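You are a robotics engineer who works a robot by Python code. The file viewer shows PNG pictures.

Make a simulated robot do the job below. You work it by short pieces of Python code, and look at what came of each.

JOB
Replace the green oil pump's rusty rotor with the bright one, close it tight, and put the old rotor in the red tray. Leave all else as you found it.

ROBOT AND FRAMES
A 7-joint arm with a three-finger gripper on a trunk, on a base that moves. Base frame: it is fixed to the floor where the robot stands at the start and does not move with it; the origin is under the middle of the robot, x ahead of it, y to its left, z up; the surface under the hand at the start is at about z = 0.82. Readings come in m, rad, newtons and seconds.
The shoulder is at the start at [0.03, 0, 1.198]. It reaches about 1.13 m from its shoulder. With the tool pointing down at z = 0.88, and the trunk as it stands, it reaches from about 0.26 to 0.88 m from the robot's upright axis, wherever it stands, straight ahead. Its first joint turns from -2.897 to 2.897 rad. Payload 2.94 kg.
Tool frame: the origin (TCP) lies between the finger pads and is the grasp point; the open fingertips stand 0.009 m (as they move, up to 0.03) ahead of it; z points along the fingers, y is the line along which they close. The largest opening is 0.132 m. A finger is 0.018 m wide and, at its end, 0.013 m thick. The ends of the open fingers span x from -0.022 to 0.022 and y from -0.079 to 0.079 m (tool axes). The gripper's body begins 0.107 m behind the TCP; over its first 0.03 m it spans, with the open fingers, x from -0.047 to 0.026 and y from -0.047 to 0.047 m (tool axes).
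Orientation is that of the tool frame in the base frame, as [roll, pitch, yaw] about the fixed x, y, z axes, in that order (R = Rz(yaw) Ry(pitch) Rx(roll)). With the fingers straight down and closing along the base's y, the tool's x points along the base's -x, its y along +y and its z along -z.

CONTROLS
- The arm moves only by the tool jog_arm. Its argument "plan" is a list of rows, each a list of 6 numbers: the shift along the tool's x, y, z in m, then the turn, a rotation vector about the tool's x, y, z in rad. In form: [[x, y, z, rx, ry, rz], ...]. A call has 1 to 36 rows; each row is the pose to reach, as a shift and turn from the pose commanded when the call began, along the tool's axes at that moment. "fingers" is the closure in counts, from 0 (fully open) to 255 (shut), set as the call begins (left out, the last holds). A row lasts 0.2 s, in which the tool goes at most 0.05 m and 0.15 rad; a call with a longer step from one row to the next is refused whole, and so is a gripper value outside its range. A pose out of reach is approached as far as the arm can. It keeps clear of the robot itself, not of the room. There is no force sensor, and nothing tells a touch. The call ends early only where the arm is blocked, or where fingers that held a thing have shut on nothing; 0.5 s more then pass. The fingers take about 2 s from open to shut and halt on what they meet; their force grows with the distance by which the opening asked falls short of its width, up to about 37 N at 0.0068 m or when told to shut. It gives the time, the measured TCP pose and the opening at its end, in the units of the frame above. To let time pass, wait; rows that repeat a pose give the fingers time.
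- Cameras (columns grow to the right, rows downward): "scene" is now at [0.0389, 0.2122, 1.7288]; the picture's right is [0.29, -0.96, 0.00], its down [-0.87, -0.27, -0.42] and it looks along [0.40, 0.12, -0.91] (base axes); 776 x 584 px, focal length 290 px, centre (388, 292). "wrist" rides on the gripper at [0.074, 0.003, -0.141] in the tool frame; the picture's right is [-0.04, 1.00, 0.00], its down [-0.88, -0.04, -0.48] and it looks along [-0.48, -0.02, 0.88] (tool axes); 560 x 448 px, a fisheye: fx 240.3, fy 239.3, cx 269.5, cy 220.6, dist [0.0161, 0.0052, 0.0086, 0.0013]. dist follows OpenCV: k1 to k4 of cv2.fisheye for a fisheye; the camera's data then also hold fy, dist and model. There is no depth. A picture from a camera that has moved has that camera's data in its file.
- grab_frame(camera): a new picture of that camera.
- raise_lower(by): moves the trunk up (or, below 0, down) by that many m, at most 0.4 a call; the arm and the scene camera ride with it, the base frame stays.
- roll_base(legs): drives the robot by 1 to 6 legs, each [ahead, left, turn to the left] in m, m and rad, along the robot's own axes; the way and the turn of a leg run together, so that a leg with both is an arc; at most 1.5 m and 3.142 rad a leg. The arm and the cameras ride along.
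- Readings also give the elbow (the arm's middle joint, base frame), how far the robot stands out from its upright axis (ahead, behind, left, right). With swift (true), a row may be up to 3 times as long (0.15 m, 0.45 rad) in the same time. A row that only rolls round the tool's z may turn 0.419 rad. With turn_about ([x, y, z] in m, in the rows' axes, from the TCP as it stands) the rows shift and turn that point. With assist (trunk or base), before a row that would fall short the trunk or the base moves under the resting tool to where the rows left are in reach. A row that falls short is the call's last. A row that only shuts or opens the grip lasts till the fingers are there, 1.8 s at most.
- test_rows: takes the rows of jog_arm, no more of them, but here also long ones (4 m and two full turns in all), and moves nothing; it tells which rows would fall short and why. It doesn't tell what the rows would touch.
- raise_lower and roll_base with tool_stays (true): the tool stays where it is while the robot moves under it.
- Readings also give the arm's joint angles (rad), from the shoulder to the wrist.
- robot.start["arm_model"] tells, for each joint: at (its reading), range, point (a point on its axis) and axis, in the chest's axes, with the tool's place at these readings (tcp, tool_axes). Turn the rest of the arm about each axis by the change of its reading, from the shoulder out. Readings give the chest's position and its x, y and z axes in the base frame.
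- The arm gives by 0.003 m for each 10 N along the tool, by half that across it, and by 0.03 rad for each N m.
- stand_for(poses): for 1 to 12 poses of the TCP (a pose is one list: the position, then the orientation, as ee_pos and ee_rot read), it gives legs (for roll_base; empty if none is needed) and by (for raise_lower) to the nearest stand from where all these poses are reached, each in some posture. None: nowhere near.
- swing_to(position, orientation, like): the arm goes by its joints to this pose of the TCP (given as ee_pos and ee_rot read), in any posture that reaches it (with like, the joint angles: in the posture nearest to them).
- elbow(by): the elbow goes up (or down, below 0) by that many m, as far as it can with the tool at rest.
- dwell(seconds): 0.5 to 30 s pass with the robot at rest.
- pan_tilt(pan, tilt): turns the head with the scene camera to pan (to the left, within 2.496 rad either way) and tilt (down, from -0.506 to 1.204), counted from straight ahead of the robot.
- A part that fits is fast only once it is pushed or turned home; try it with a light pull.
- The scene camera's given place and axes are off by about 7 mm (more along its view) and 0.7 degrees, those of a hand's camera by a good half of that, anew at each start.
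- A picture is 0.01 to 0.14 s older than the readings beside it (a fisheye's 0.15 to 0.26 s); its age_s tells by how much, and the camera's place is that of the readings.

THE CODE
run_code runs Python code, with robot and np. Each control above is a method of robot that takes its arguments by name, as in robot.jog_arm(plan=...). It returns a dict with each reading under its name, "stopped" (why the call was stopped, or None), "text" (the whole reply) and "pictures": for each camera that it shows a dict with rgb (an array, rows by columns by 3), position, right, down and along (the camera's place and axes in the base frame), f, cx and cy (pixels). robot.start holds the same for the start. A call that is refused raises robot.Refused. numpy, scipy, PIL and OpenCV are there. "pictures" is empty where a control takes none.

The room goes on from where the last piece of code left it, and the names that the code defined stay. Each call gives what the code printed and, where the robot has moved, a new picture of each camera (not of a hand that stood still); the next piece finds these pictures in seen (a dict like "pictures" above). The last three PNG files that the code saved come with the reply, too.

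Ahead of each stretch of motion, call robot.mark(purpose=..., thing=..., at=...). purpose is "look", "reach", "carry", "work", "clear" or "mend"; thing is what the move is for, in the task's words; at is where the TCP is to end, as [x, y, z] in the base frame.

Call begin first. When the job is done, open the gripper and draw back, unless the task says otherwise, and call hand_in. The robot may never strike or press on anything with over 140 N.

Request:
begin()

```text
The code runs in /workdir/runs/start0.
time: 0.0
ee_pos: [0.529, 0.1189, 1.0236]
ee_rot: [-3.138, -0.003, -3.14]
grip_width: 0.1319
joint angles: [-0.234, 0.173, 0.445, 1.794, 0.0, 0.726, 0.232]
elbow: [0.2263, 0.0469, 1.5762]
trunk travel left (down, up): [-0.262, 0.278]
robot x, y, heading: [0.0008, 0.0002, -0.002]
stands out: [0.59, 0.27, 0.297, 0.27]
chest position: [0.0055, 0.0024, 1.1977]
chest axes: [[1.0, 0.0, -0.0041], [0.0, 1.0, -0.0018], [0.0041, 0.0018, 1.0]]
head pan, tilt: [0.3, 1.129]
at 0 s; pictures: scene, wrist
```

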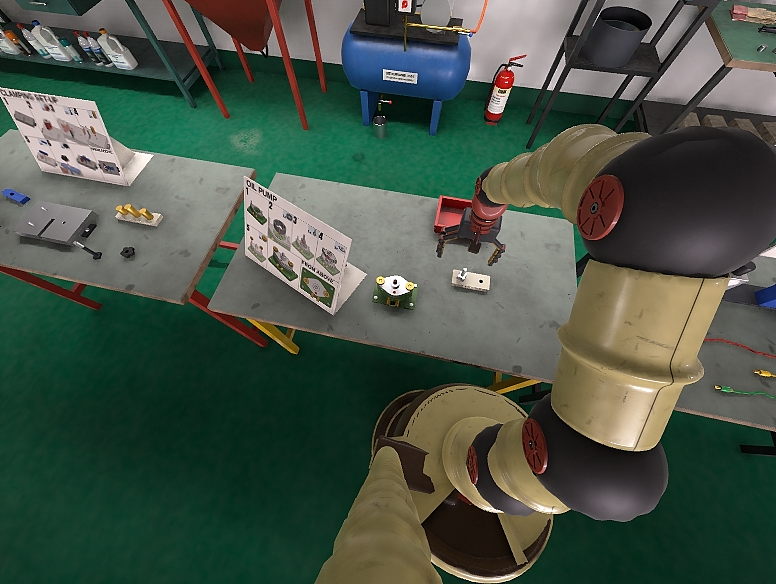

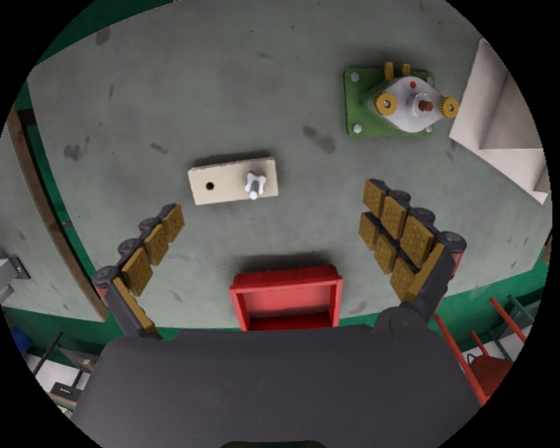

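```python
import cv2, json
from PIL import Image
print({k:v for k,v in robot.start.items() if k not in('pictures','text')})
P=robot.start['pictures']
for c in P: print(c,{k:v for k,v in P[c].items() if k!='rgb'})
def crop(pic,x0,y0,x1,y1,s,name):
    a=pic['rgb'] if isinstance(pic,dict) else pic
    im=cv2.resize(np.array(a)[y0:y1,x0:x1],None,fx=s,fy=s,interpolation=cv2.INTER_CUBIC)
    Image.fromarray(im).save(name)
crop(P['scene'],230,165,380,325,7,'a.png')
crop(P['scene'],360,180,520,320,7,'b.png')
crop(P['wrist'],330,40,480,160,7,'c.png')
```

```text
{'stopped': None, 'time': 0.0, 'ee_pos': [0.529, 0.1189, 1.0236], 'ee_rot': [-3.138, -0.003, -3.14], 'grip_width': 0.1319, 'joint angles': [-0.234, 0.173, 0.445, 1.794, 0.0, 0.726, 0.232], 'elbow': [0.2263, 0.0469, 1.5762], 'trunk travel left (down, up)': [-0.262, 0.278], 'robot x, y, heading': [0.0008, 0.0002, -0.002], 'stands out': [0.59, 0.27, 0.297, 0.27], 'chest position': [0.0055, 0.0024, 1.1977], 'chest axes': [[1.0, 0.0, -0.0041], [0.0, 1.0, -0.0018], [0.0041, 0.0018, 1.0]], 'head pan, tilt': [0.3, 1.129], 'arm_model': {'at': [-0.23318, 0.17349, 0.44454, 1.79402, 0.00017, 0.72623, 0.233], 'range': [[-2.86234, 2.86234], [-1.46608, 2.05949], [-0.45379, 1.65806], [0.03491, 2.56563], [-2.86234, 2.86234], [-2.00713, 2.00713], [-3.00197, 3.00197]], 'point': [[0.0258, -0.0019, -0.1768], [0.025, -0.0022, 0.0012], [0.0617, 0.0063, 0.2216], [0.22, 0.0438, 0.3805], [0.3362, 0.0714, 0.3102], [0.519, 0.1151, 0.1018], [0.5196, 0.1152, 0.0318]], 'axis': [[0.0041, 0.0018, -1.0], [-0.2311, 0.9729, 0.0008], [-0.2311, 0.9729, 0.0008], [-0.2311, 0.9729, 0.0008], [0.6515, 0.1554, -0.7425], [-0.231, 0.973, 0.0009], [0.0073, 0.0027, -1.0]], 'slides': [False, False, False, False, False, False, False], 'tcp': [0.521, 0.1158, -0.1662], 'tool_axes':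 [[-1.0, -0.0001, -0.0073], [-0.0001, 1.0, 0.0027], [0.0073, 0.0027, -1.0]]}}
scene {'position': array([0.0389, 0.2122, 1.7288]), 'right': array([ 2.949e-01, -9.555e-01,  5.000e-04]), 'down': array([-0.8655, -0.2673, -0.4235]), 'along': array([ 0.4049,  0.1244, -0.9059]), 'f': 290.1, 'cx': 388.0, 'cy': 292.0, 'age_s': 0.051}
wrist {'position': array([0.4556, 0.1226, 1.1672]), 'right': array([ 4.410e-02,  9.991e-01, -3.000e-04]), 'down': array([ 0.879 , -0.0387,  0.4752]), 'along': array([ 0.4747, -0.0212, -0.8799]), 'f': 240.3, 'cx': 269.5, 'cy': 220.6, 'fy': 239.3, 'dist': array([0.0161, 0.0052, 0.0086, 0.0013]), 'model': 'fisheye', 'age_s': 0.207}
at 0 s; pictures: a.png, b.png, c.png
```

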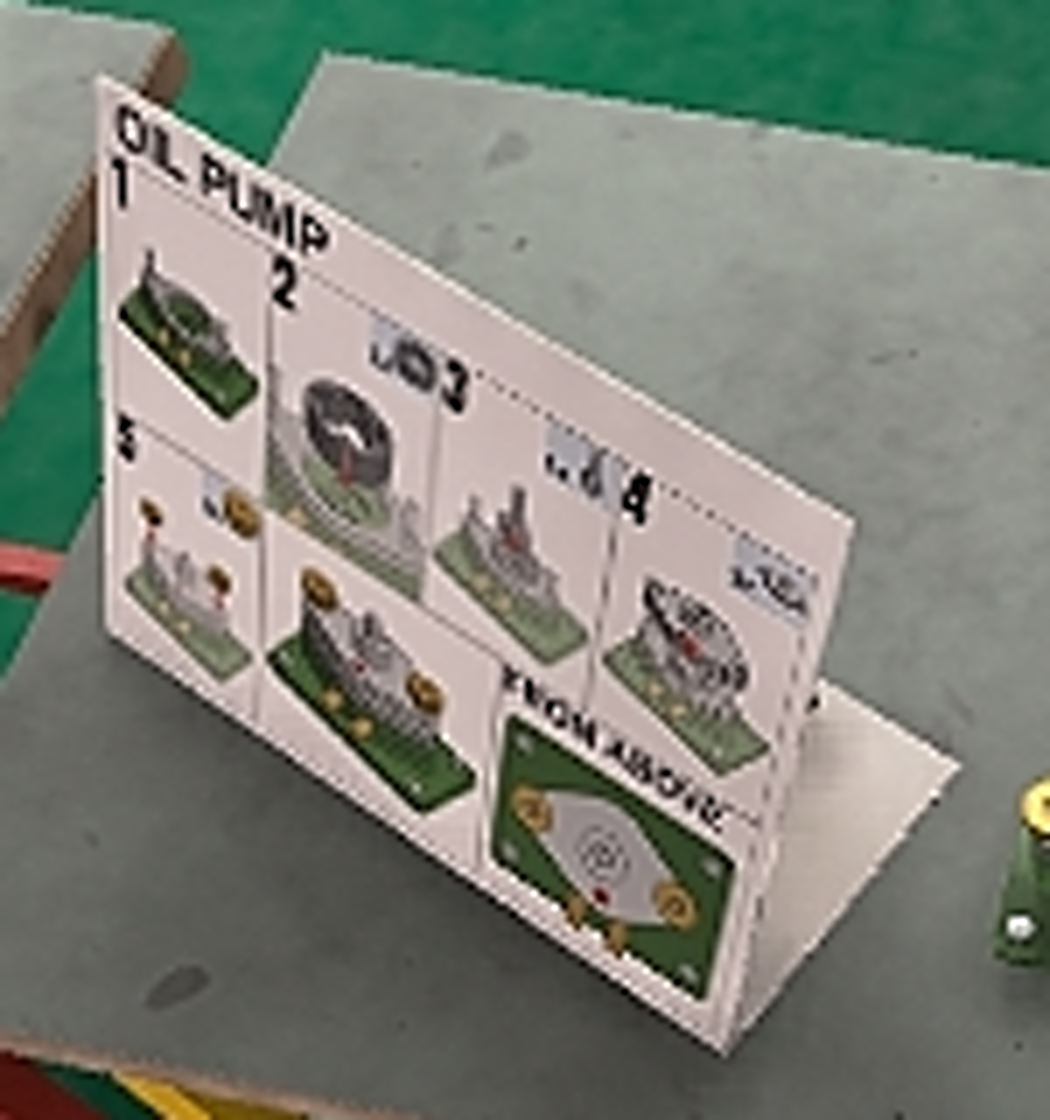

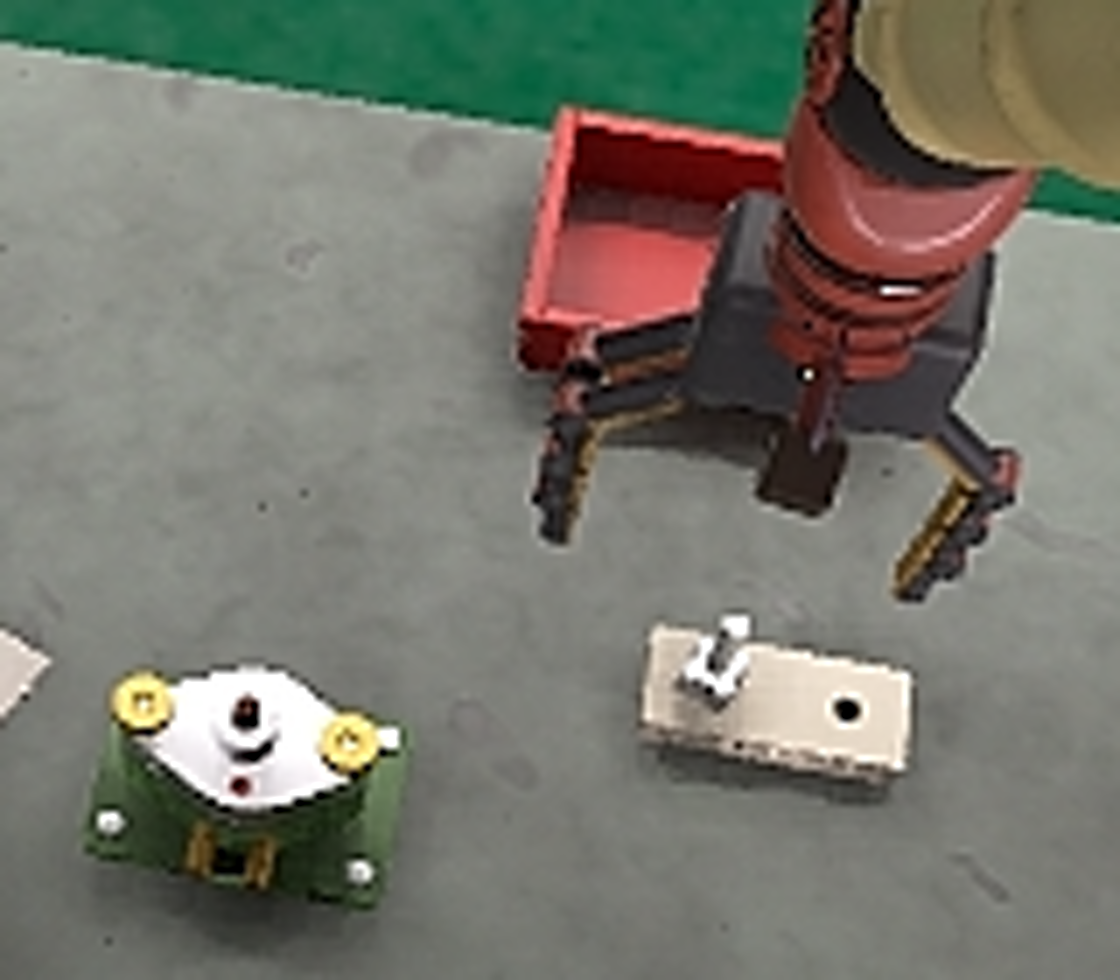

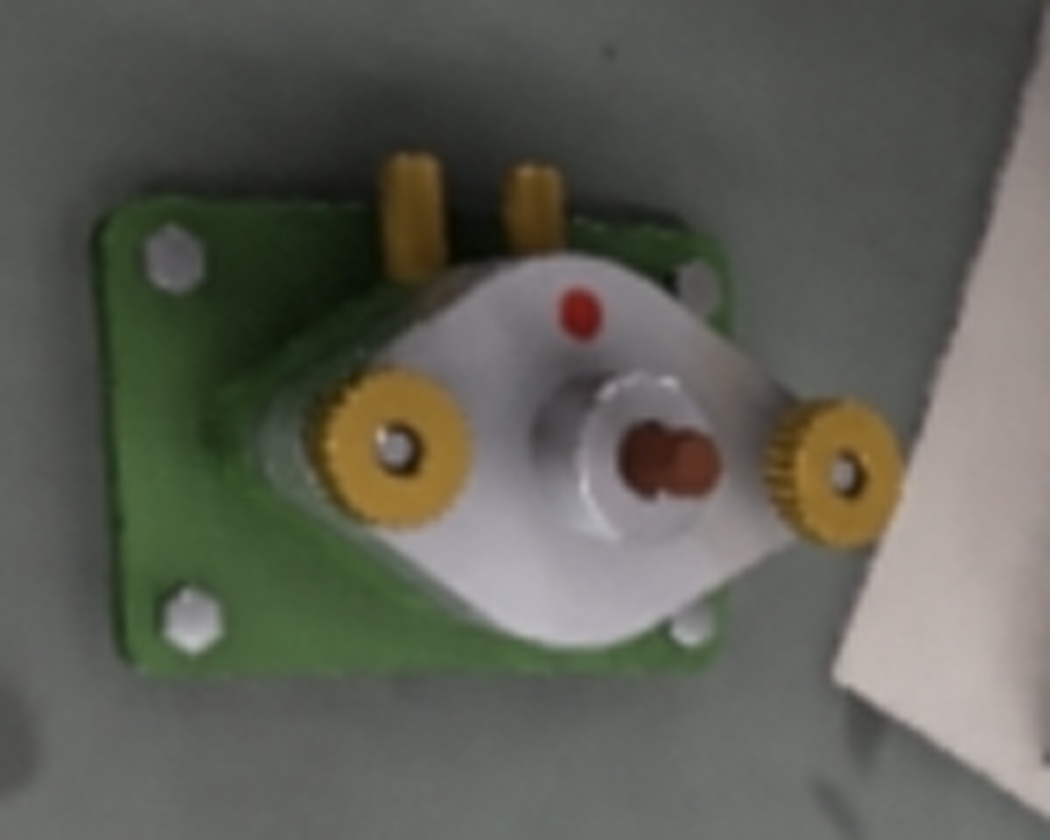

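```python
from scipy.spatial.transform import Rotation as Rot
from scipy.optimize import least_squares
np.set_printoptions(precision=4,suppress=True,linewidth=150)
def camR(p): 
    M=np.array([p['right'],p['down'],p['along']]).T
    U,_,Vt=np.linalg.svd(M); return U@Vt
def ray_c(p,u,v):
    if p.get('model')=='fisheye':
        x=(u-p['cx'])/p['f']; y=(v-p['cy'])/p['fy']; td=np.hypot(x,y); k=p['dist']; t=td
        for _ in range(20):
            t=t-(t*(1+k[0]*t**2+k[1]*t**4+k[2]*t**6+k[3]*t**8)-td)/(1+3*k[0]*t**2+5*k[1]*t**4+7*k[2]*t**6+9*k[3]*t**8)
        s=np.sin(t)/max(td,1e-9); return np.array([x*s,y*s,np.cos(t)])
    d=np.array([(u-p['cx'])/p['f'],(v-p['cy'])/p['f'],1]); return d/np.linalg.norm(d)
def ray(p,u,v): return camR(p)@ray_c(p,u,v)
def proj(p,X):
    X=np.atleast_2d(X); c=(X-p['position'])@camR(p)
    if p.get('model')=='fisheye':
        r=np.hypot(c[:,0],c[:,1]); t=np.arctan2(r,c[:,2]); k=p['dist']
        td=t*(1+k[0]*t**2+k[1]*t**4+k[2]*t**6+k[3]*t**8); s=td/np.maximum(r,1e-9)
        return np.c_[p['cx']+p['f']*c[:,0]*s,p['cy']+p['fy']*c[:,1]*s]
    return np.c_[p['cx']+p['f']*c[:,0]/c[:,2],p['cy']+p['f']*c[:,1]/c[:,2]]
def onz(p,u,v,z):
    d=ray(p,u,v); return p['position']+d*(z-p['position'][2])/d[2]
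def tri(obs):
    A=np.zeros((3,3));b=np.zeros(3)
    for p,u,v in obs:
        d=ray(p,u,v);M=np.eye(3)-np.outer(d,d);A+=M;b+=M@p['position']
    X=np.linalg.solve(A,b)
    return X,[np.round(proj(p,X)[0]-[u,v],1) for p,u,v in obs]
S0,W0=P['scene'],P['wrist']
def sc(x,y): return (S0,360+(x+.5)/7-.5,180+(y+.5)/7-.5)
def wc(x,y): return (W0,330+(x+.5)/7-.5,40+(y+.5)/7-.5)
for n,a,b in [('nutL',(142,702),(846,474)),('nutR',(349,741),(398,448)),('shaft',(246,706),(692,462)),('dot',(240,785),(580,314)),('boltNL',(110,822),(697,285)),('boltNR',(360,871),(175,258)),('boltFR',(388,738),(192,620))]:
    print(n,*tri([sc(*a),wc(*b)]))
print('hole',*tri([sc(847,709),(W0,209.8,186)]))
print('newtop',*tri([sc(736,626),(W0,253.5,195)]))
src=np.float32([[100,75],[855,522],[727,1055],[108,632]])/7+np.float32([230,165])-0.43
H=cv2.getPerspectiveTransform(src.astype(np.float32),np.float32([[0,0],[1400,0],[1400,1000],[0,1000]]))
Image.fromarray(cv2.warpPerspective(S0['rgb'],H,(1400,1000),flags=cv2.INTER_LANCZOS4)).save('a.png')
crop(W0,180,140,300,220,8,'b.png')
crop(W0,80,160,480,350,3,'c.png')
```

```text
nutL [0.4479 0.3651 0.8858] [array([0.2, 0.6]), array([0.9, 1.2])]
nutR [0.456  0.266  0.8856] [array([0.5, 0.9]), array([2.2, 2. ])]
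shaft [0.4514 0.3156 0.9025] [array([0.3, 0.7]), array([1.3, 1.6])]
dot [0.4259 0.3097 0.8723] [array([0.4, 0.8]), array([1.7, 1.6])]
boltNL [0.4096 0.3701 0.8251] [array([0.4, 0.8]), array([1.4, 1.4])]
boltNR [0.4199 0.2454 0.8266] [array([0.8, 0.9]), array([2.6, 1.5])]
boltFR [0.4959 0.2522 0.8204] [array([0.5, 0.8]), array([1.8, 1.5])]
hole [0.5594 0.0416 0.8638] [array([ 1.7, -0.3]), array([ 3.5, -1.9])]
newtop [0.5689 0.1034 0.8894] [array([1.7, 0.6]), array([4.7, 0.4])]
at 0 s; pictures: a.png, b.png, c.png
```

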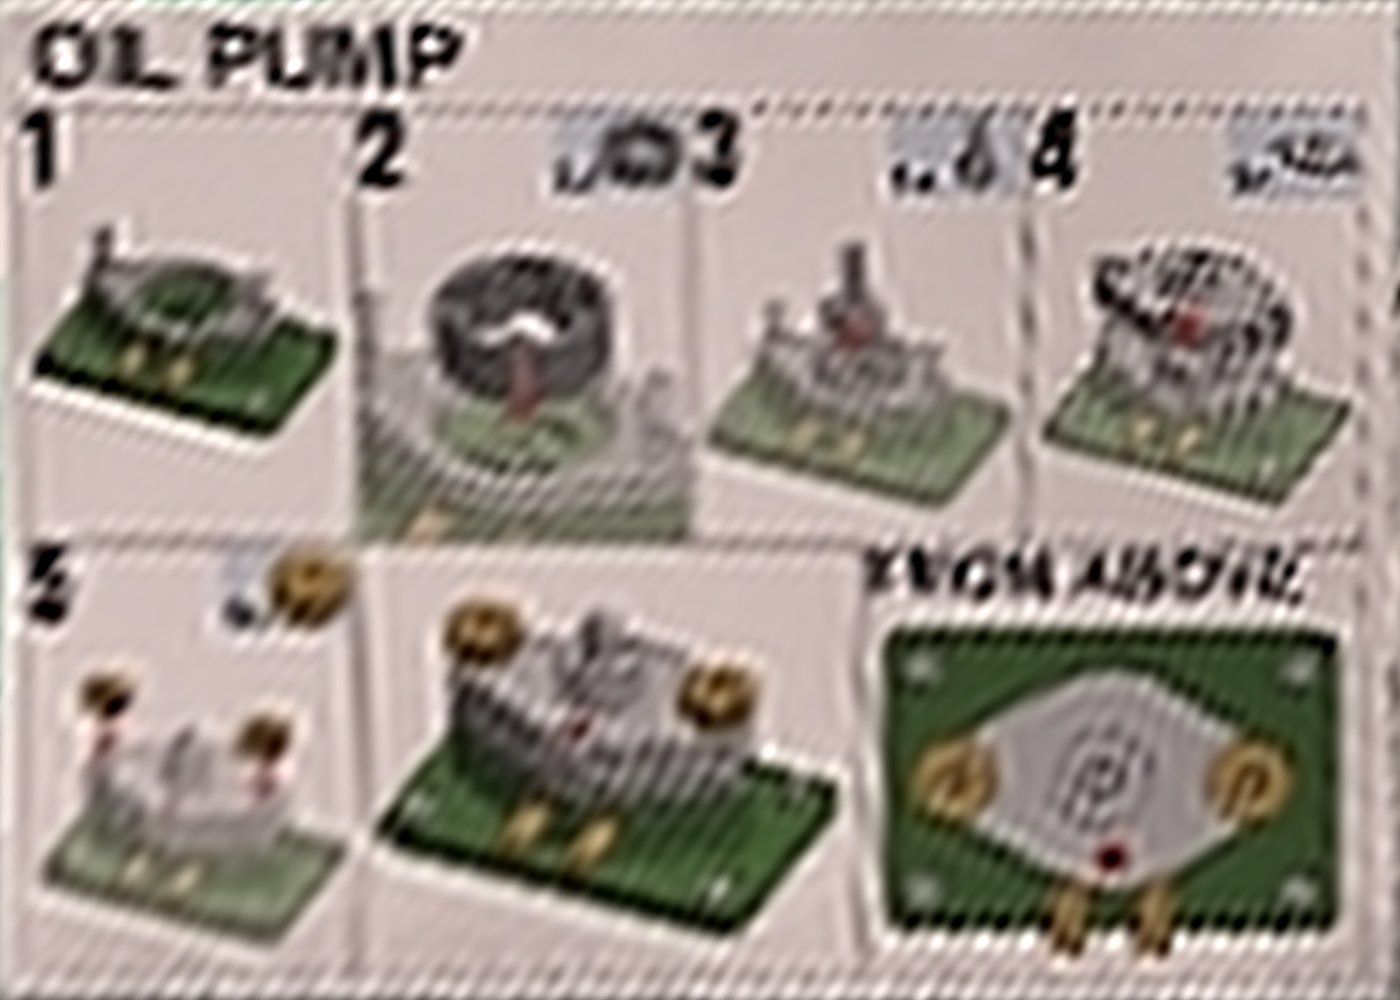

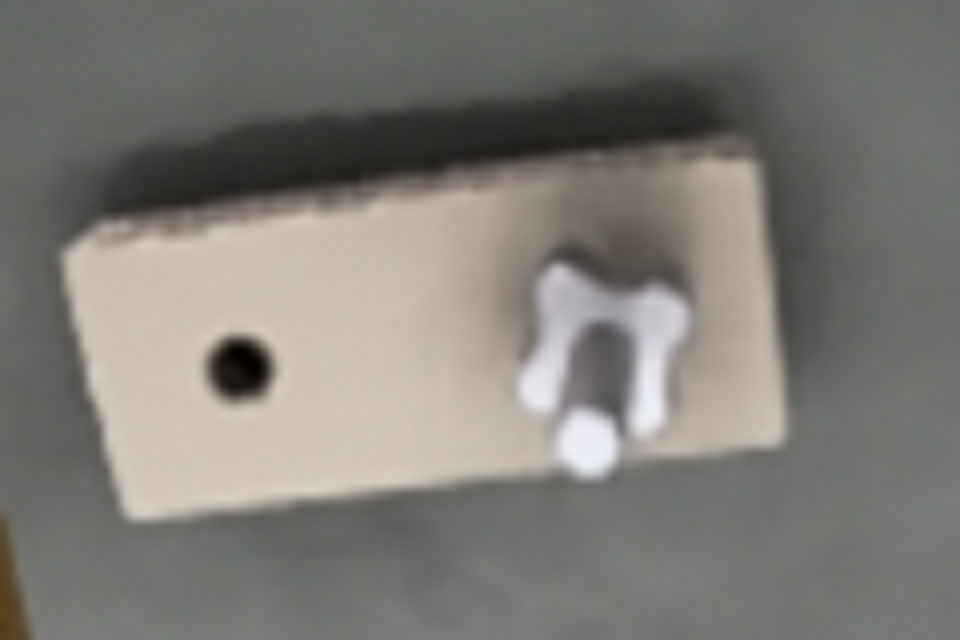

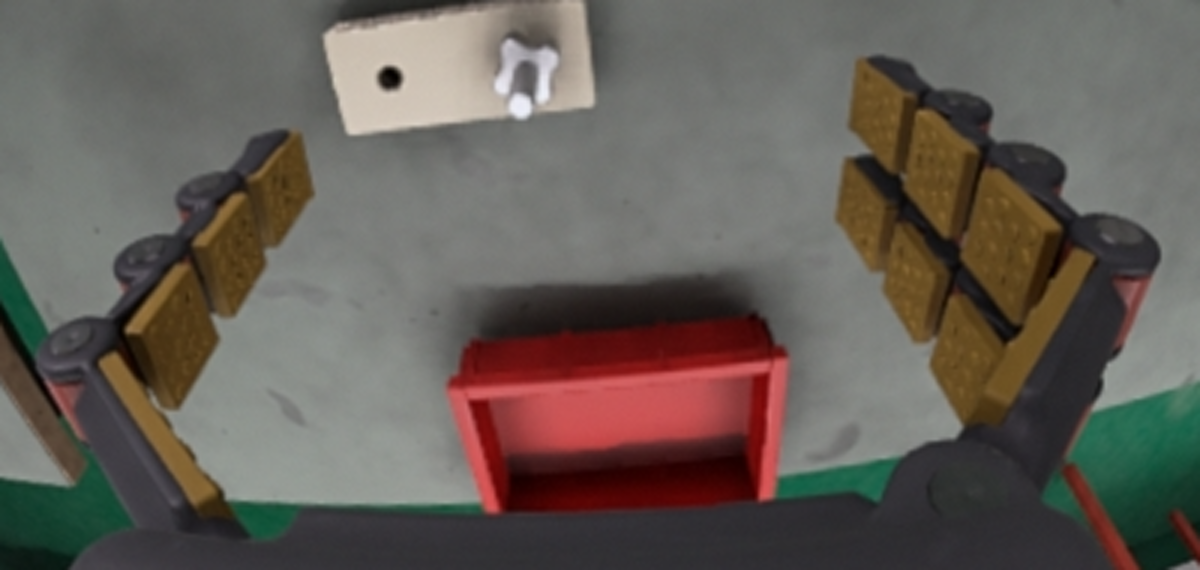

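```python
def ca(x,y): return (230+(x+.5)/7-.5,165+(y+.5)/7-.5)
BL=onz(S0,*ca(108,632),.82);BR=onz(S0,*ca(727,1055),.82);FB=onz(S0,*ca(960,767),.82)
print(BL,BR,FB,np.linalg.norm(BL-BR))
e=(BL-BR)/np.linalg.norm(BL-BR)
for c,B in(((855,522),BR),((100,75),BL)):
    d=ray(S0,*ca(*c)); t=((B-S0['position'])@e)/(d@e); print('top',S0['position']+t*d)
print('wrist card',onz(W0,449,137,.82),onz(W0,482,39,.82))
for n,uv in dict(tFL=(276,173),tNL=(209,308),tNR=(553,383),tFR=(573,222)).items(): print(n,onz(S0,*uv,.82))
print('tray rim NL',tri([sc(530,318),(W0,80+783/3,160+355/3)]))
for uv in [(230,288),(342,278),(243,330),(337,326)]: print(onz(W0,*uv,.86))
for uv in [(530,318),(568,112),(780,150)]: print(onz(*sc(*uv),.86))
for uv in [(64,255),(755,157),(785,442),(128,520)]: print('block',onz(W0,180+uv[0]/8,140+uv[1]/8,.845))
print('boss',tri([sc(246,718),wc(648,457)]))
for uv in [(652,625),(912,672),(905,765),(641,720)]: print('block',onz(*sc(*uv),.845))
crop(S0,430,195,520,275,12,'a.png')
crop(W0,340,165,480,335,6,'b.png')
```

```text
[0.4339 0.8839 0.82  ] [0.3095 0.4855 0.82  ] [0.4898 0.4301 0.82  ] 0.41735719285706213
top [0.4507 0.4415 1.0796]
top [0.577  0.8392 1.0761]
wrist card [0.495  0.4247 0.82  ] [0.3132 0.4835 0.82  ]
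tFL [0.8406 0.9605 0.82  ]
tNL [0.2102 0.8959 0.82  ]
tNR [ 0.3024 -0.2279  0.82  ]
tFR [ 0.9459 -0.2634  0.82  ]
tray rim NL (array([0.763 , 0.2453, 0.8358]), [array([ 0.3, -0.5]), array([ 0.3, -1.1])])
[0.7554 0.0387 0.86  ]
[0.7425 0.2379 0.86  ]
[0.8844 0.0471 0.86  ]
[0.8864 0.2489 0.86  ]
[0.7409 0.2449 0.86  ]
[0.8863 0.2572 0.86  ]
[0.8941 0.139  0.86  ]
block [0.5444 0.0013 0.845 ]
block [0.5349 0.1257 0.845 ]
block [0.5882 0.1291 0.845 ]
block [0.5975 0.0046 0.845 ]
boss (array([0.4517, 0.3152, 0.8896]), [array([0.3, 0.8]), array([1.5, 1.7])])
block [0.5859 0.1439 0.845 ]
block [0.5976 0.0158 0.845 ]
block [0.5457 0.0113 0.845 ]
block [0.532  0.1381 0.845 ]
at 0 s; pictures: a.png, b.png
```

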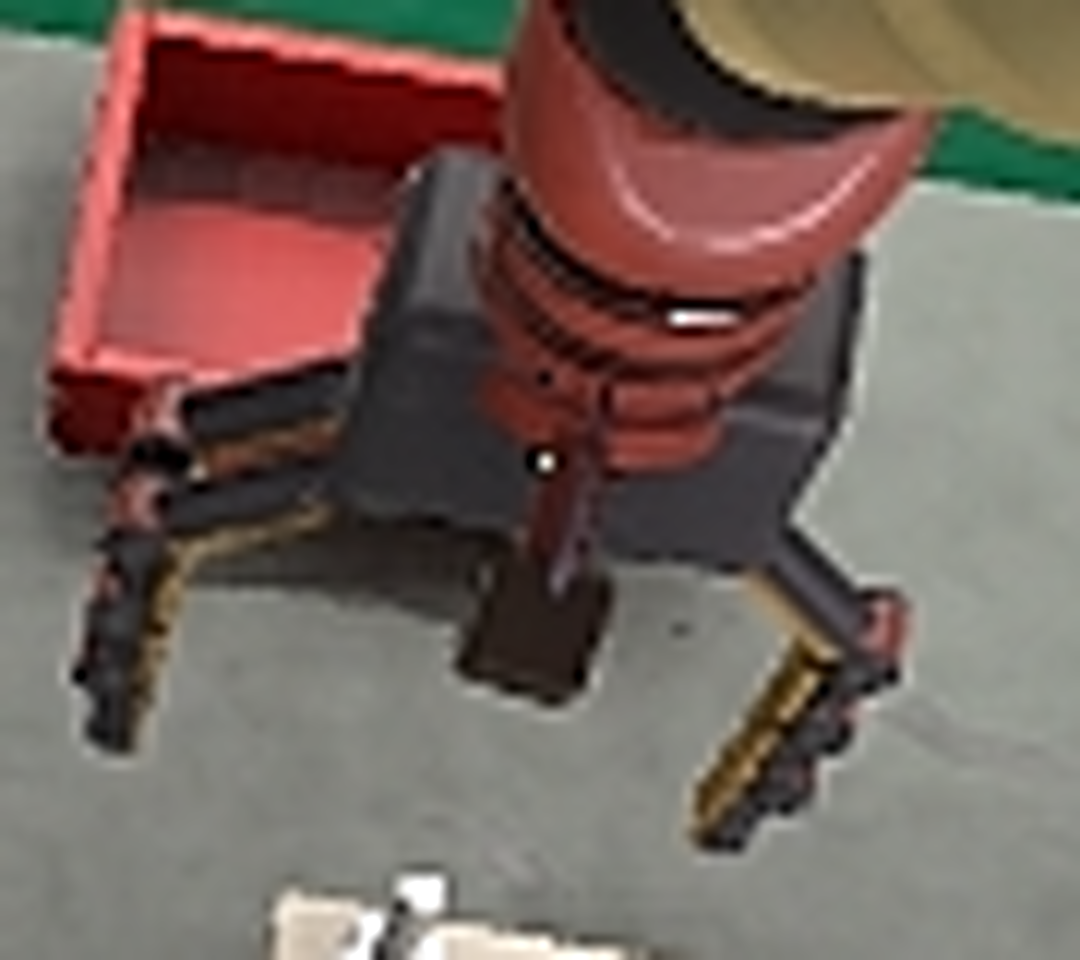

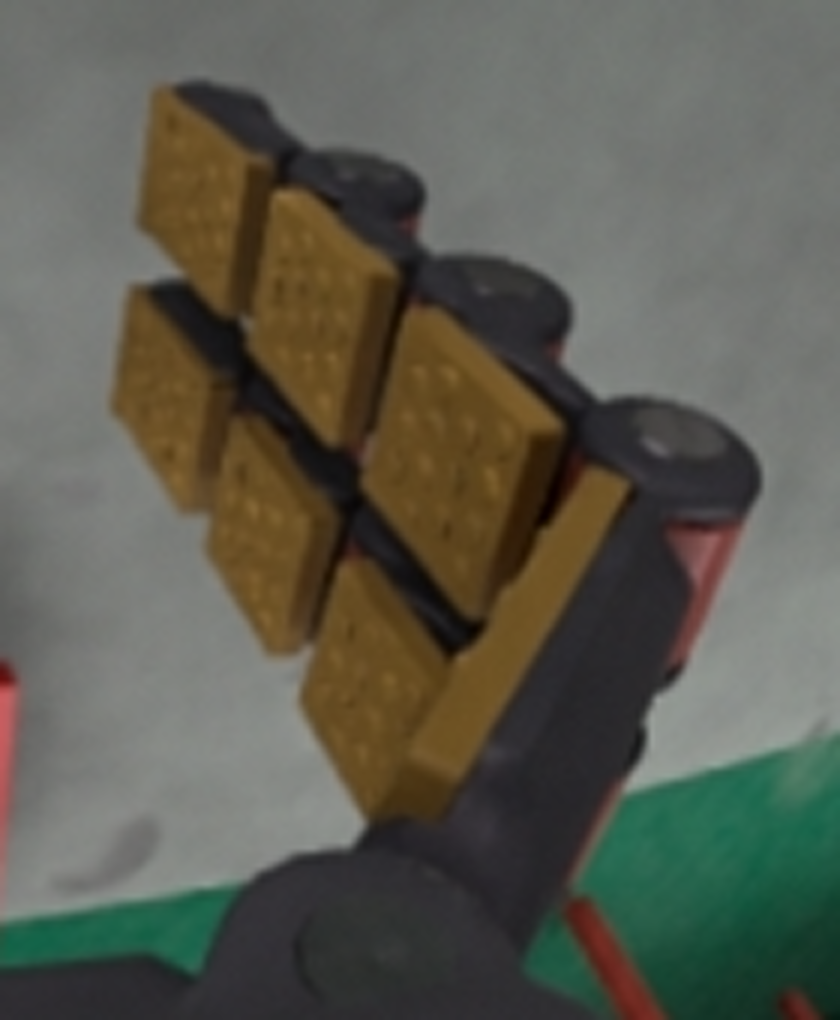

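```python
R0=np.diag([-1.,1,-1])
def Rz(a): return Rot.from_rotvec([0,0,a]).as_matrix()
def Rm(r): return Rot.from_euler('xyz',r['ee_rot']).as_matrix()
class St: pass
st=St(); st.p=np.array(robot.start['ee_pos']); st.R=Rm(robot.start); st.psi=0.0; st.last=robot.start; st.log=[]
def psi_of(R,near):
    M=R@R0.T; a=np.arctan2(M[1,0]-M[0,1],M[0,0]+M[1,1]); return a+2*np.pi*np.round((near-a)/(2*np.pi))
def rows_of(Q):
    return [list(map(float,np.r_[st.R.T@(np.array(q[:3])-st.p),Rot.from_matrix(st.R.T@Rz(q[3])@R0).as_rotvec()])) for q in Q]
def path(W,v=0.04,w=0.14,blend=0.02,vend=None):
    # rounded polyline through waypoints [x,y,z,psi], eased at both ends
    W=np.array([np.r_[st.p,st.psi]]+[np.array(x,float) for x in W]); pts=[W[0]]
    for i in range(1,len(W)-1):
        a,b,c=W[i-1],W[i],W[i+1]
        fa=min(.5,blend/max(np.linalg.norm((a-b)[:3]),1e-6)); fc=min(.5,blend/max(np.linalg.norm((c-b)[:3]),1e-6))
        A=b+(a-b)*fa;C=b+(c-b)*fc
        pts+=[(1-t)**2*A+2*t*(1-t)*b+t*t*C for t in np.linspace(0,1,12)]
    pts.append(W[-1]); pts=np.array(pts)
    D=np.vstack([np.linspace(pts[i],pts[i+1],40,endpoint=False) for i in range(len(pts)-1)]+[pts[-1:]])
    d=np.diff(D,axis=0); dl=np.linalg.norm(d[:,:3],axis=1); L=np.cumsum(dl)-dl/2; T=dl.sum()
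    vv=np.minimum(v,np.minimum(np.sqrt(0.006**2+0.025*L),np.sqrt((vend or 0.004)**2+0.018*(T-L))))
    t=np.r_[0,np.cumsum(np.maximum(dl/vv,abs(d[:,3])/w)+1e-9)]; n=max(1,int(np.ceil(t[-1]-1e-3)))
    return np.array([[np.interp(s,t,D[:,k]) for k in range(4)] for s in np.linspace(0,t[-1],n+1)[1:]])
def report(r):
    R=Rm(r)
    print('t',r['time'],'pos',np.array(r['ee_pos']),'psi %.3f'%psi_of(R,st.psi),'err mm',np.round(1000*(np.array(r['ee_pos'])-st.p),1),'dpsi %.3f'%(psi_of(R,st.psi)-st.psi),'tilt',R[:2,2],'grip',r['grip_width'],'q7',r['joint angles'][6],'stopped',r['stopped'])
def run(Q,fingers=None,**kw):
    Q=np.array(Q); nch=int(np.ceil(len(Q)/36))
    for C in np.array_split(Q,nch):
        a=dict(plan=rows_of(C),**kw)
        if fingers is not None: a['fingers']=int(fingers)
        r=robot.jog_arm(**a)
        st.p=C[-1,:3].copy(); st.psi=float(C[-1,3]); st.R=Rz(st.psi)@R0; st.last=r; st.log.append((st.p.copy(),st.psi,{k:v for k,v in r.items() if k!='pictures'}))
        report(r)
        if r['stopped']: print(r['text']); break
    return r
V={'0':dict(w=W0,s=S0,r=robot.start,p=st.p.copy(),psi=0.)}
def snap(name):
    w=robot.grab_frame(camera='wrist'); s=robot.grab_frame(camera='scene')
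    V[name]=dict(w=w['pictures']['wrist'],s=s['pictures']['scene'],r=st.last,p=st.p.copy(),psi=st.psi); return V[name]
Q=path([[0.474,0.235,0.985,-1.1]])
print(len(Q))
robot.mark(purpose='reach',thing="oil pump's right nut",at=[0.456,0.266,0.905])
r=run(Q,fingers=165); print(r['text']); snap('1');
```

```text
9
t 2.9 pos [0.4744 0.2342 0.9896] psi -1.098 err mm [ 0.4 -0.8  4.6] dpsi 0.002 tilt [0.0001 0.0012] grip 0.0471 q7 1.58 stopped None
time: 2.9
ee_pos: [0.4744, 0.2342, 0.9896]
ee_rot: [3.141, -0.001, 2.044]
grip_width: 0.0471
joint angles: [-0.483, 0.192, 0.492, 1.815, 0.005, 0.641, 1.58]
elbow: [0.2231, 0.1028, 1.5669]
joints allow a turn about the tool's z of: [1.396, -4.538]
trunk travel left (down, up): [-0.262, 0.278]
robot x, y, heading: [0.0008, 0.0002, -0.002]
stands out: [0.54, 0.27, 0.326, 0.27]
chest position: [0.0046, 0.0027, 1.198]
chest axes: [[1.0, 0.0, -0.0038], [0.0, 1.0, -0.0026], [0.0038, 0.0026, 1.0]]
head pan, tilt: [0.3, 1.129]
at 3 s; pictures: scene, wrist
```

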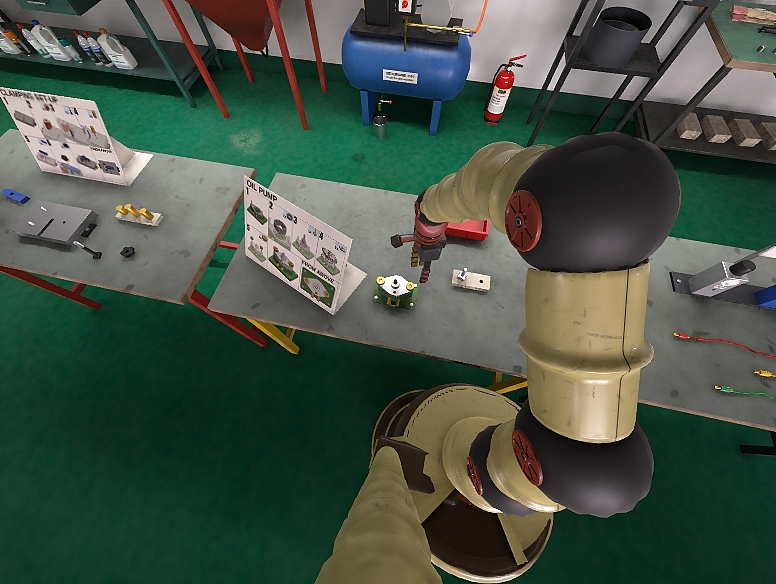

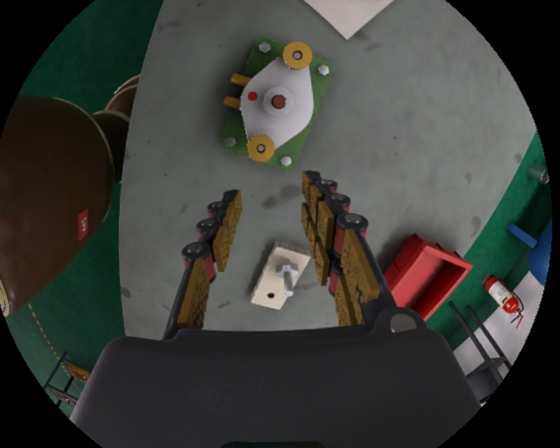

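```python
crop(V['1']['w'],210,25,360,175,7,'a.png')
crop(V['1']['w'],170,160,380,330,5,'b.png')
crop(V['1']['s'],365,190,505,320,8,'c.png')
for k in V:
    r=V[k]['r'];w=V[k]['w'];R=Rm(r); print(R.T@(w['position']-r['ee_pos']),(R.T@camR(w)).T.ravel())
g=robot.grab_frame(camera='wrist'); print(g['text']); print(np.abs(g['pictures']['wrist']['rgb'].astype(int)-V['1']['w']['rgb']).mean())
```

```text
[ 0.0738  0.0033 -0.1434] [-0.0457  0.9989 -0.0034 -0.8775 -0.0418 -0.4777 -0.4773 -0.0188  0.8785]
[ 0.0754  0.0029 -0.1398] [-0.045   0.999   0.0015 -0.8796 -0.0389 -0.4741 -0.4735 -0.0227  0.8805]
taken
3.7508410395408163
at 3 s; pictures: a.png, b.png, c.png
```

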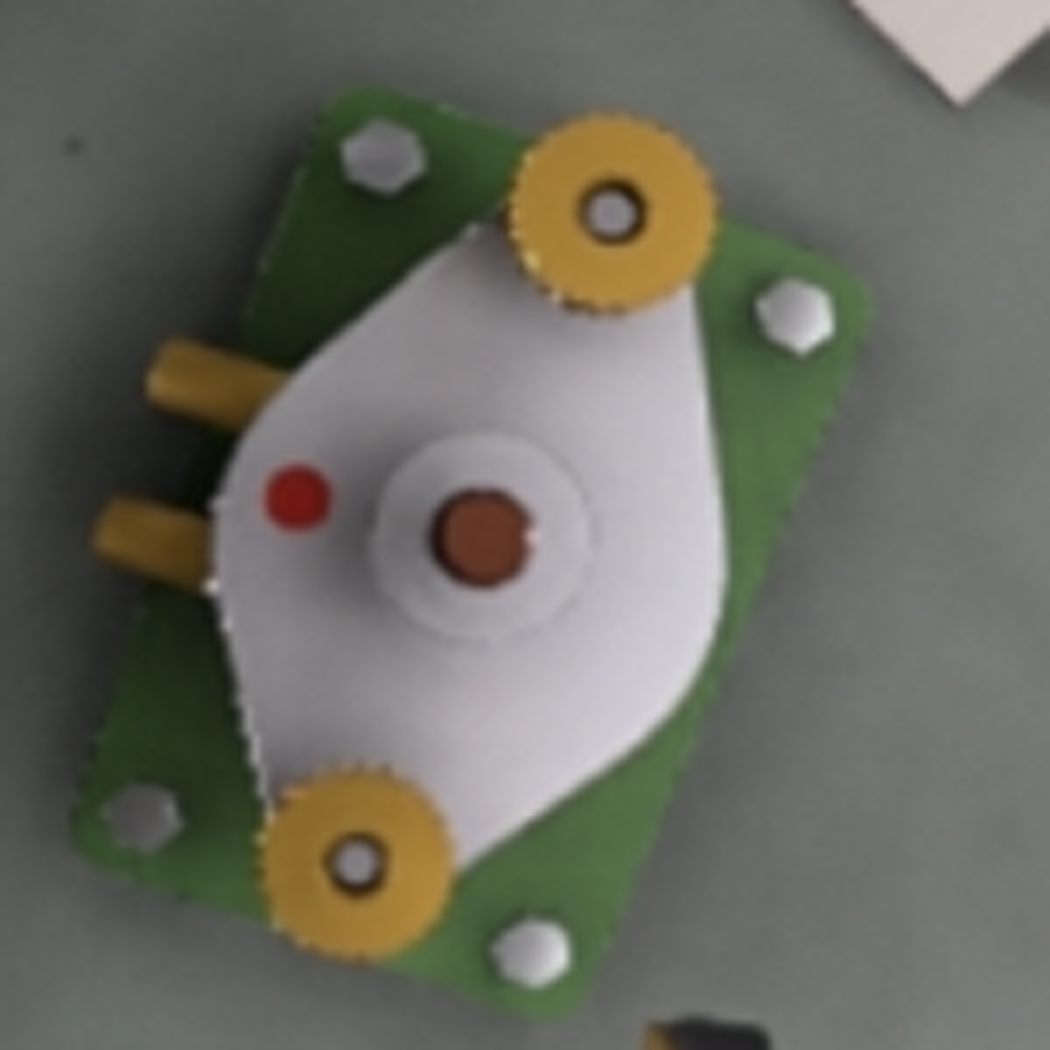

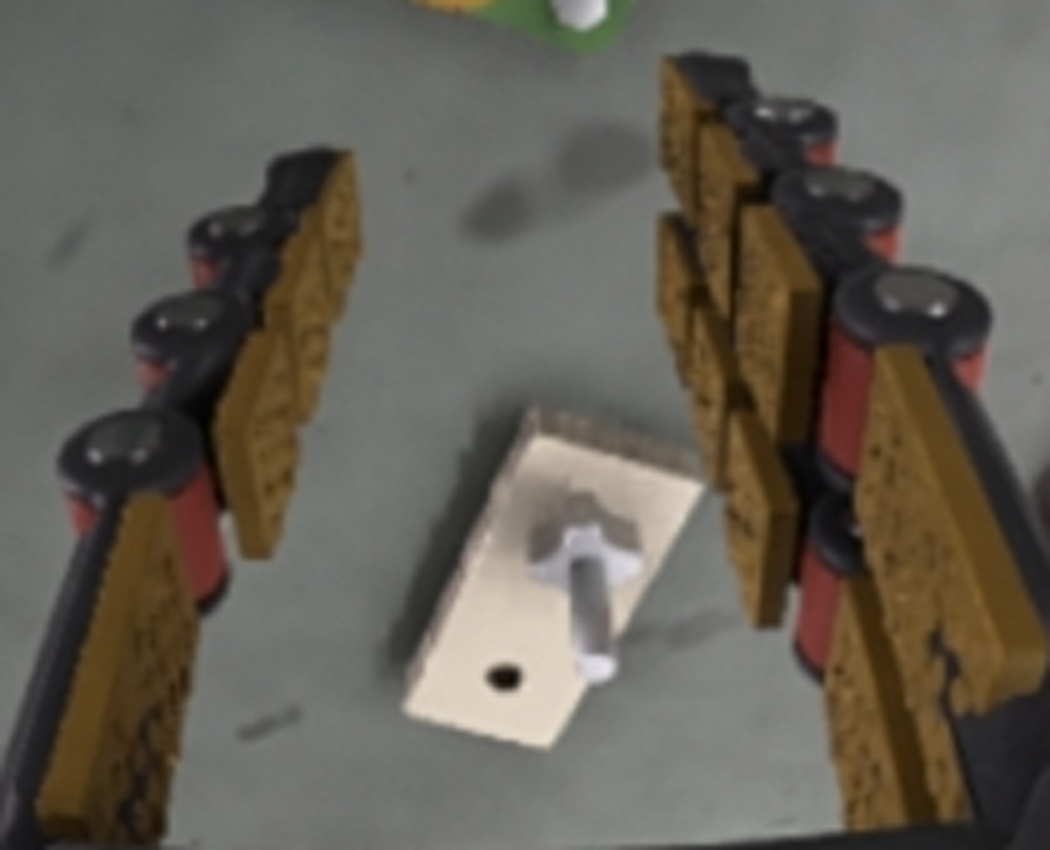

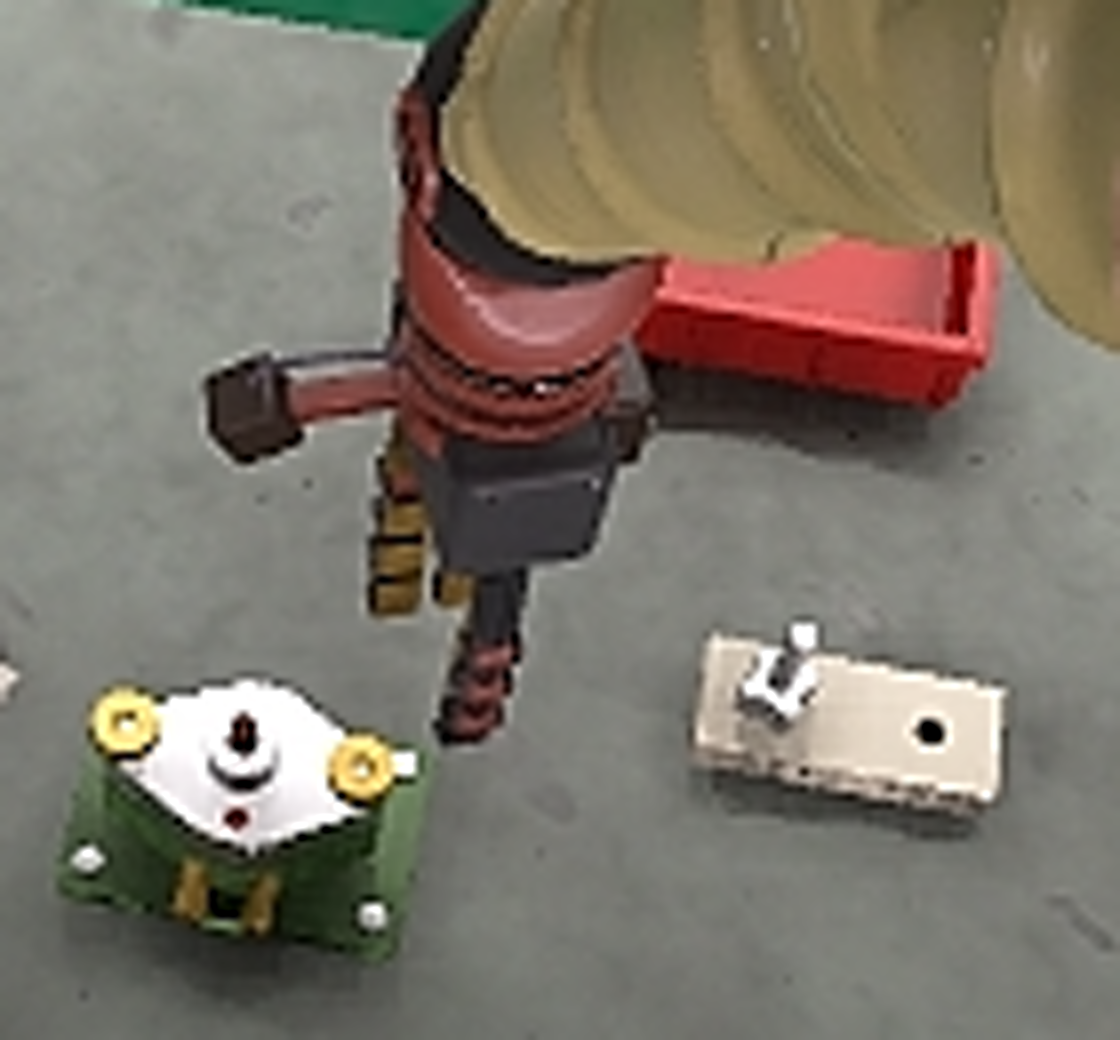

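```python
for k in V: print(V[k]['s']['position'],V[k]['s']['along'],V[k]['w']['position'])
print(g['pictures']['wrist']['position'],g.keys())
for k in V:
    R=Rz(V[k]['psi'])@R0;w=V[k]['w']; print(R.T@(w['position']-V[k]['p']),(R.T@camR(w)).T.ravel())
W1=V['1']['w']
def px(p,x0,y0,s): return lambda x,y:(p,x0+(x+.5)/s-.5,y0+(y+.5)/s-.5)
w1=px(W1,210,25,7); w1b=px(W1,170,160,5); w0b=px(W0,180,140,8)
for n,a,b in [('nutL',(610,213),(846,474)),('nutR',(357,862),(398,448)),('shaft',(484,538),(692,462)),('boss',(482,537),(648,457)),('dot',(298,497),(580,314)),('boltNL',(383,157),(697,285)),('boltNR',(143,817),(175,258)),('boltFR',(532,953),(192,620)),('card',(960,105),(833,678))]:
    print(n,*tri([w1(*a),wc(*b)]))
print('hole',*tri([w1b(504,677),w0b(240,369)]))
print('newtop',*tri([w1b(596,667),w0b(588,443)]))
# fingertips in tool frame
def toolcam(k):
    R=Rz(V[k]['psi'])@R0;w=dict(V[k]['w']);M=R.T@camR(w); w.update(position=np.array([.074,.003,-.141]),right=M[:,0],down=M[:,1],along=M[:,2]);return w
T1=toolcam('1')
def onax(p,u,v,ax,val):
    d=ray(p,u,v); return p['position']+d*(val-p['position'][ax])/d[ax]
for uv,x in(((355,152),.009),((362,245),-.009),((662,58),.022),((660,165),.004),((660,215),-.004),((657,305),-.022)):
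    print(onax(T1,*w1b(*uv)[1:],0,x),onax(T1,*w1b(*uv)[1:],2,.028))
w0c=px(W0,340,165,6);w0d=px(W0,80,160,3)
for uv in(w0c(152,88),w0c(137,225),w0c(130,288),w0c(111,405),w0d(301,133),w0d(314,192)): print('open',onax(T1,*uv[1:],2,.009))
```

```text
[0.0389 0.2122 1.7288] [ 0.4049  0.1244 -0.9059] [0.4556 0.1226 1.1672]
[0.0382 0.2136 1.7286] [ 0.4052  0.1237 -0.9058] [0.4426 0.3025 1.1295]
[0.4426 0.3025 1.1295] dict_keys(['stopped', 'text', 'taken', 'pictures'])
[ 0.0734  0.0037 -0.1436] [-0.0441  0.999   0.0003 -0.879  -0.0387 -0.4752 -0.4747 -0.0212  0.8799]
[ 0.0744  0.0026 -0.1445] [-0.0426  0.9991  0.001  -0.8802 -0.037  -0.4732 -0.4727 -0.021   0.881 ]
nutL [0.4463 0.3547 0.8958] [array([0.5, 0.2]), array([ 0. , -0.4])]
nutR [0.4535 0.2581 0.8951] [array([0.4, 0.1]), array([-0. , -0.4])]
shaft [0.4497 0.3064 0.9121] [array([0.3, 0.1]), array([ 0. , -0.2])]
boss [0.4497 0.3066 0.8983] [array([0.2, 0.1]), array([-0. , -0.2])]
dot [0.4245 0.3016 0.8808] [array([0.5, 0.2]), array([ 0. , -0.4])]
boltNL [0.4089 0.3615 0.8331] [array([0.1, 0. ]), array([ 0. , -0.1])]
boltNR [0.4183 0.239  0.8338] [array([0.4, 0.1]), array([-0. , -0.3])]
boltFR [0.4917 0.2442 0.8338] [array([0.5, 0.2]), array([-0. , -0.4])]
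card [0.4927 0.4199 0.8238] [array([0.8, 0.3]), array([-0. , -0.6])]
hole [0.5695 0.0289 0.8388] [array([0.3, 0.1]), array([-0.1, -0.4])]
newtop [0.5648 0.0977 0.8973] [array([0.1, 0. ]), array([-0. , -0.1])]
[ 0.009  -0.0223  0.032 ] [ 0.0105 -0.0217  0.028 ]
[-0.009  -0.0233  0.0363] [-0.0051 -0.022   0.028 ]
[0.022  0.0251 0.0329] [0.0235 0.0245 0.028 ]
[0.004  0.0251 0.0342] [0.0065 0.0243 0.028 ]
[-0.004   0.025   0.0327] [-0.0019  0.0244  0.028 ]
[-0.022   0.0252  0.0358] [-0.0177  0.0242  0.028 ]
open [0.023  0.0662 0.009 ]
open [0.0058 0.0663 0.009 ]
open [-0.0026  0.0666  0.009 ]
open [-0.0193  0.0664  0.009 ]
open [ 0.0097 -0.0639  0.009 ]
open [-0.0064 -0.064   0.009 ]
at 3 s; pictures: none, as the robot has not moved
```

```python
st.p[2]+=0.003
for k in V: V[k]['p'][2]+=0.003
st.log[0][0][2]+=0.003
def snap(name,n=6):
    o={}
    for c in('wrist','scene'):
        L=[robot.grab_frame(camera=c)['pictures'][c] for _ in range(n if c=='wrist' else 1)]
        p=dict(L[-1]); p['rgb']=np.round(np.mean([l['rgb'] for l in L[(1 if len(L)>1 else 0):]],0)).astype(np.uint8); o[c[0]]=p
    V[name]=dict(o,r=st.last,p=st.p.copy(),psi=st.psi); return V[name]
r=run(path([[0.4535,0.258,0.942,-2.40]]),fingers=175); snap('2',4)
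crop(V['2']['w'],180,70,380,250,6,'a.png')
crop(V['2']['s'],335,190,475,320,8,'c.png')
```

```text
t 5.4 pos [0.4527 0.2587 0.9433] psi -2.400 err mm [-0.8  0.7  1.3] dpsi 0.000 tilt [0.0069 0.0028] grip 0.0409 q7 2.946 stopped None
at 5 s; pictures: scene, wrist, a.png, c.png
```

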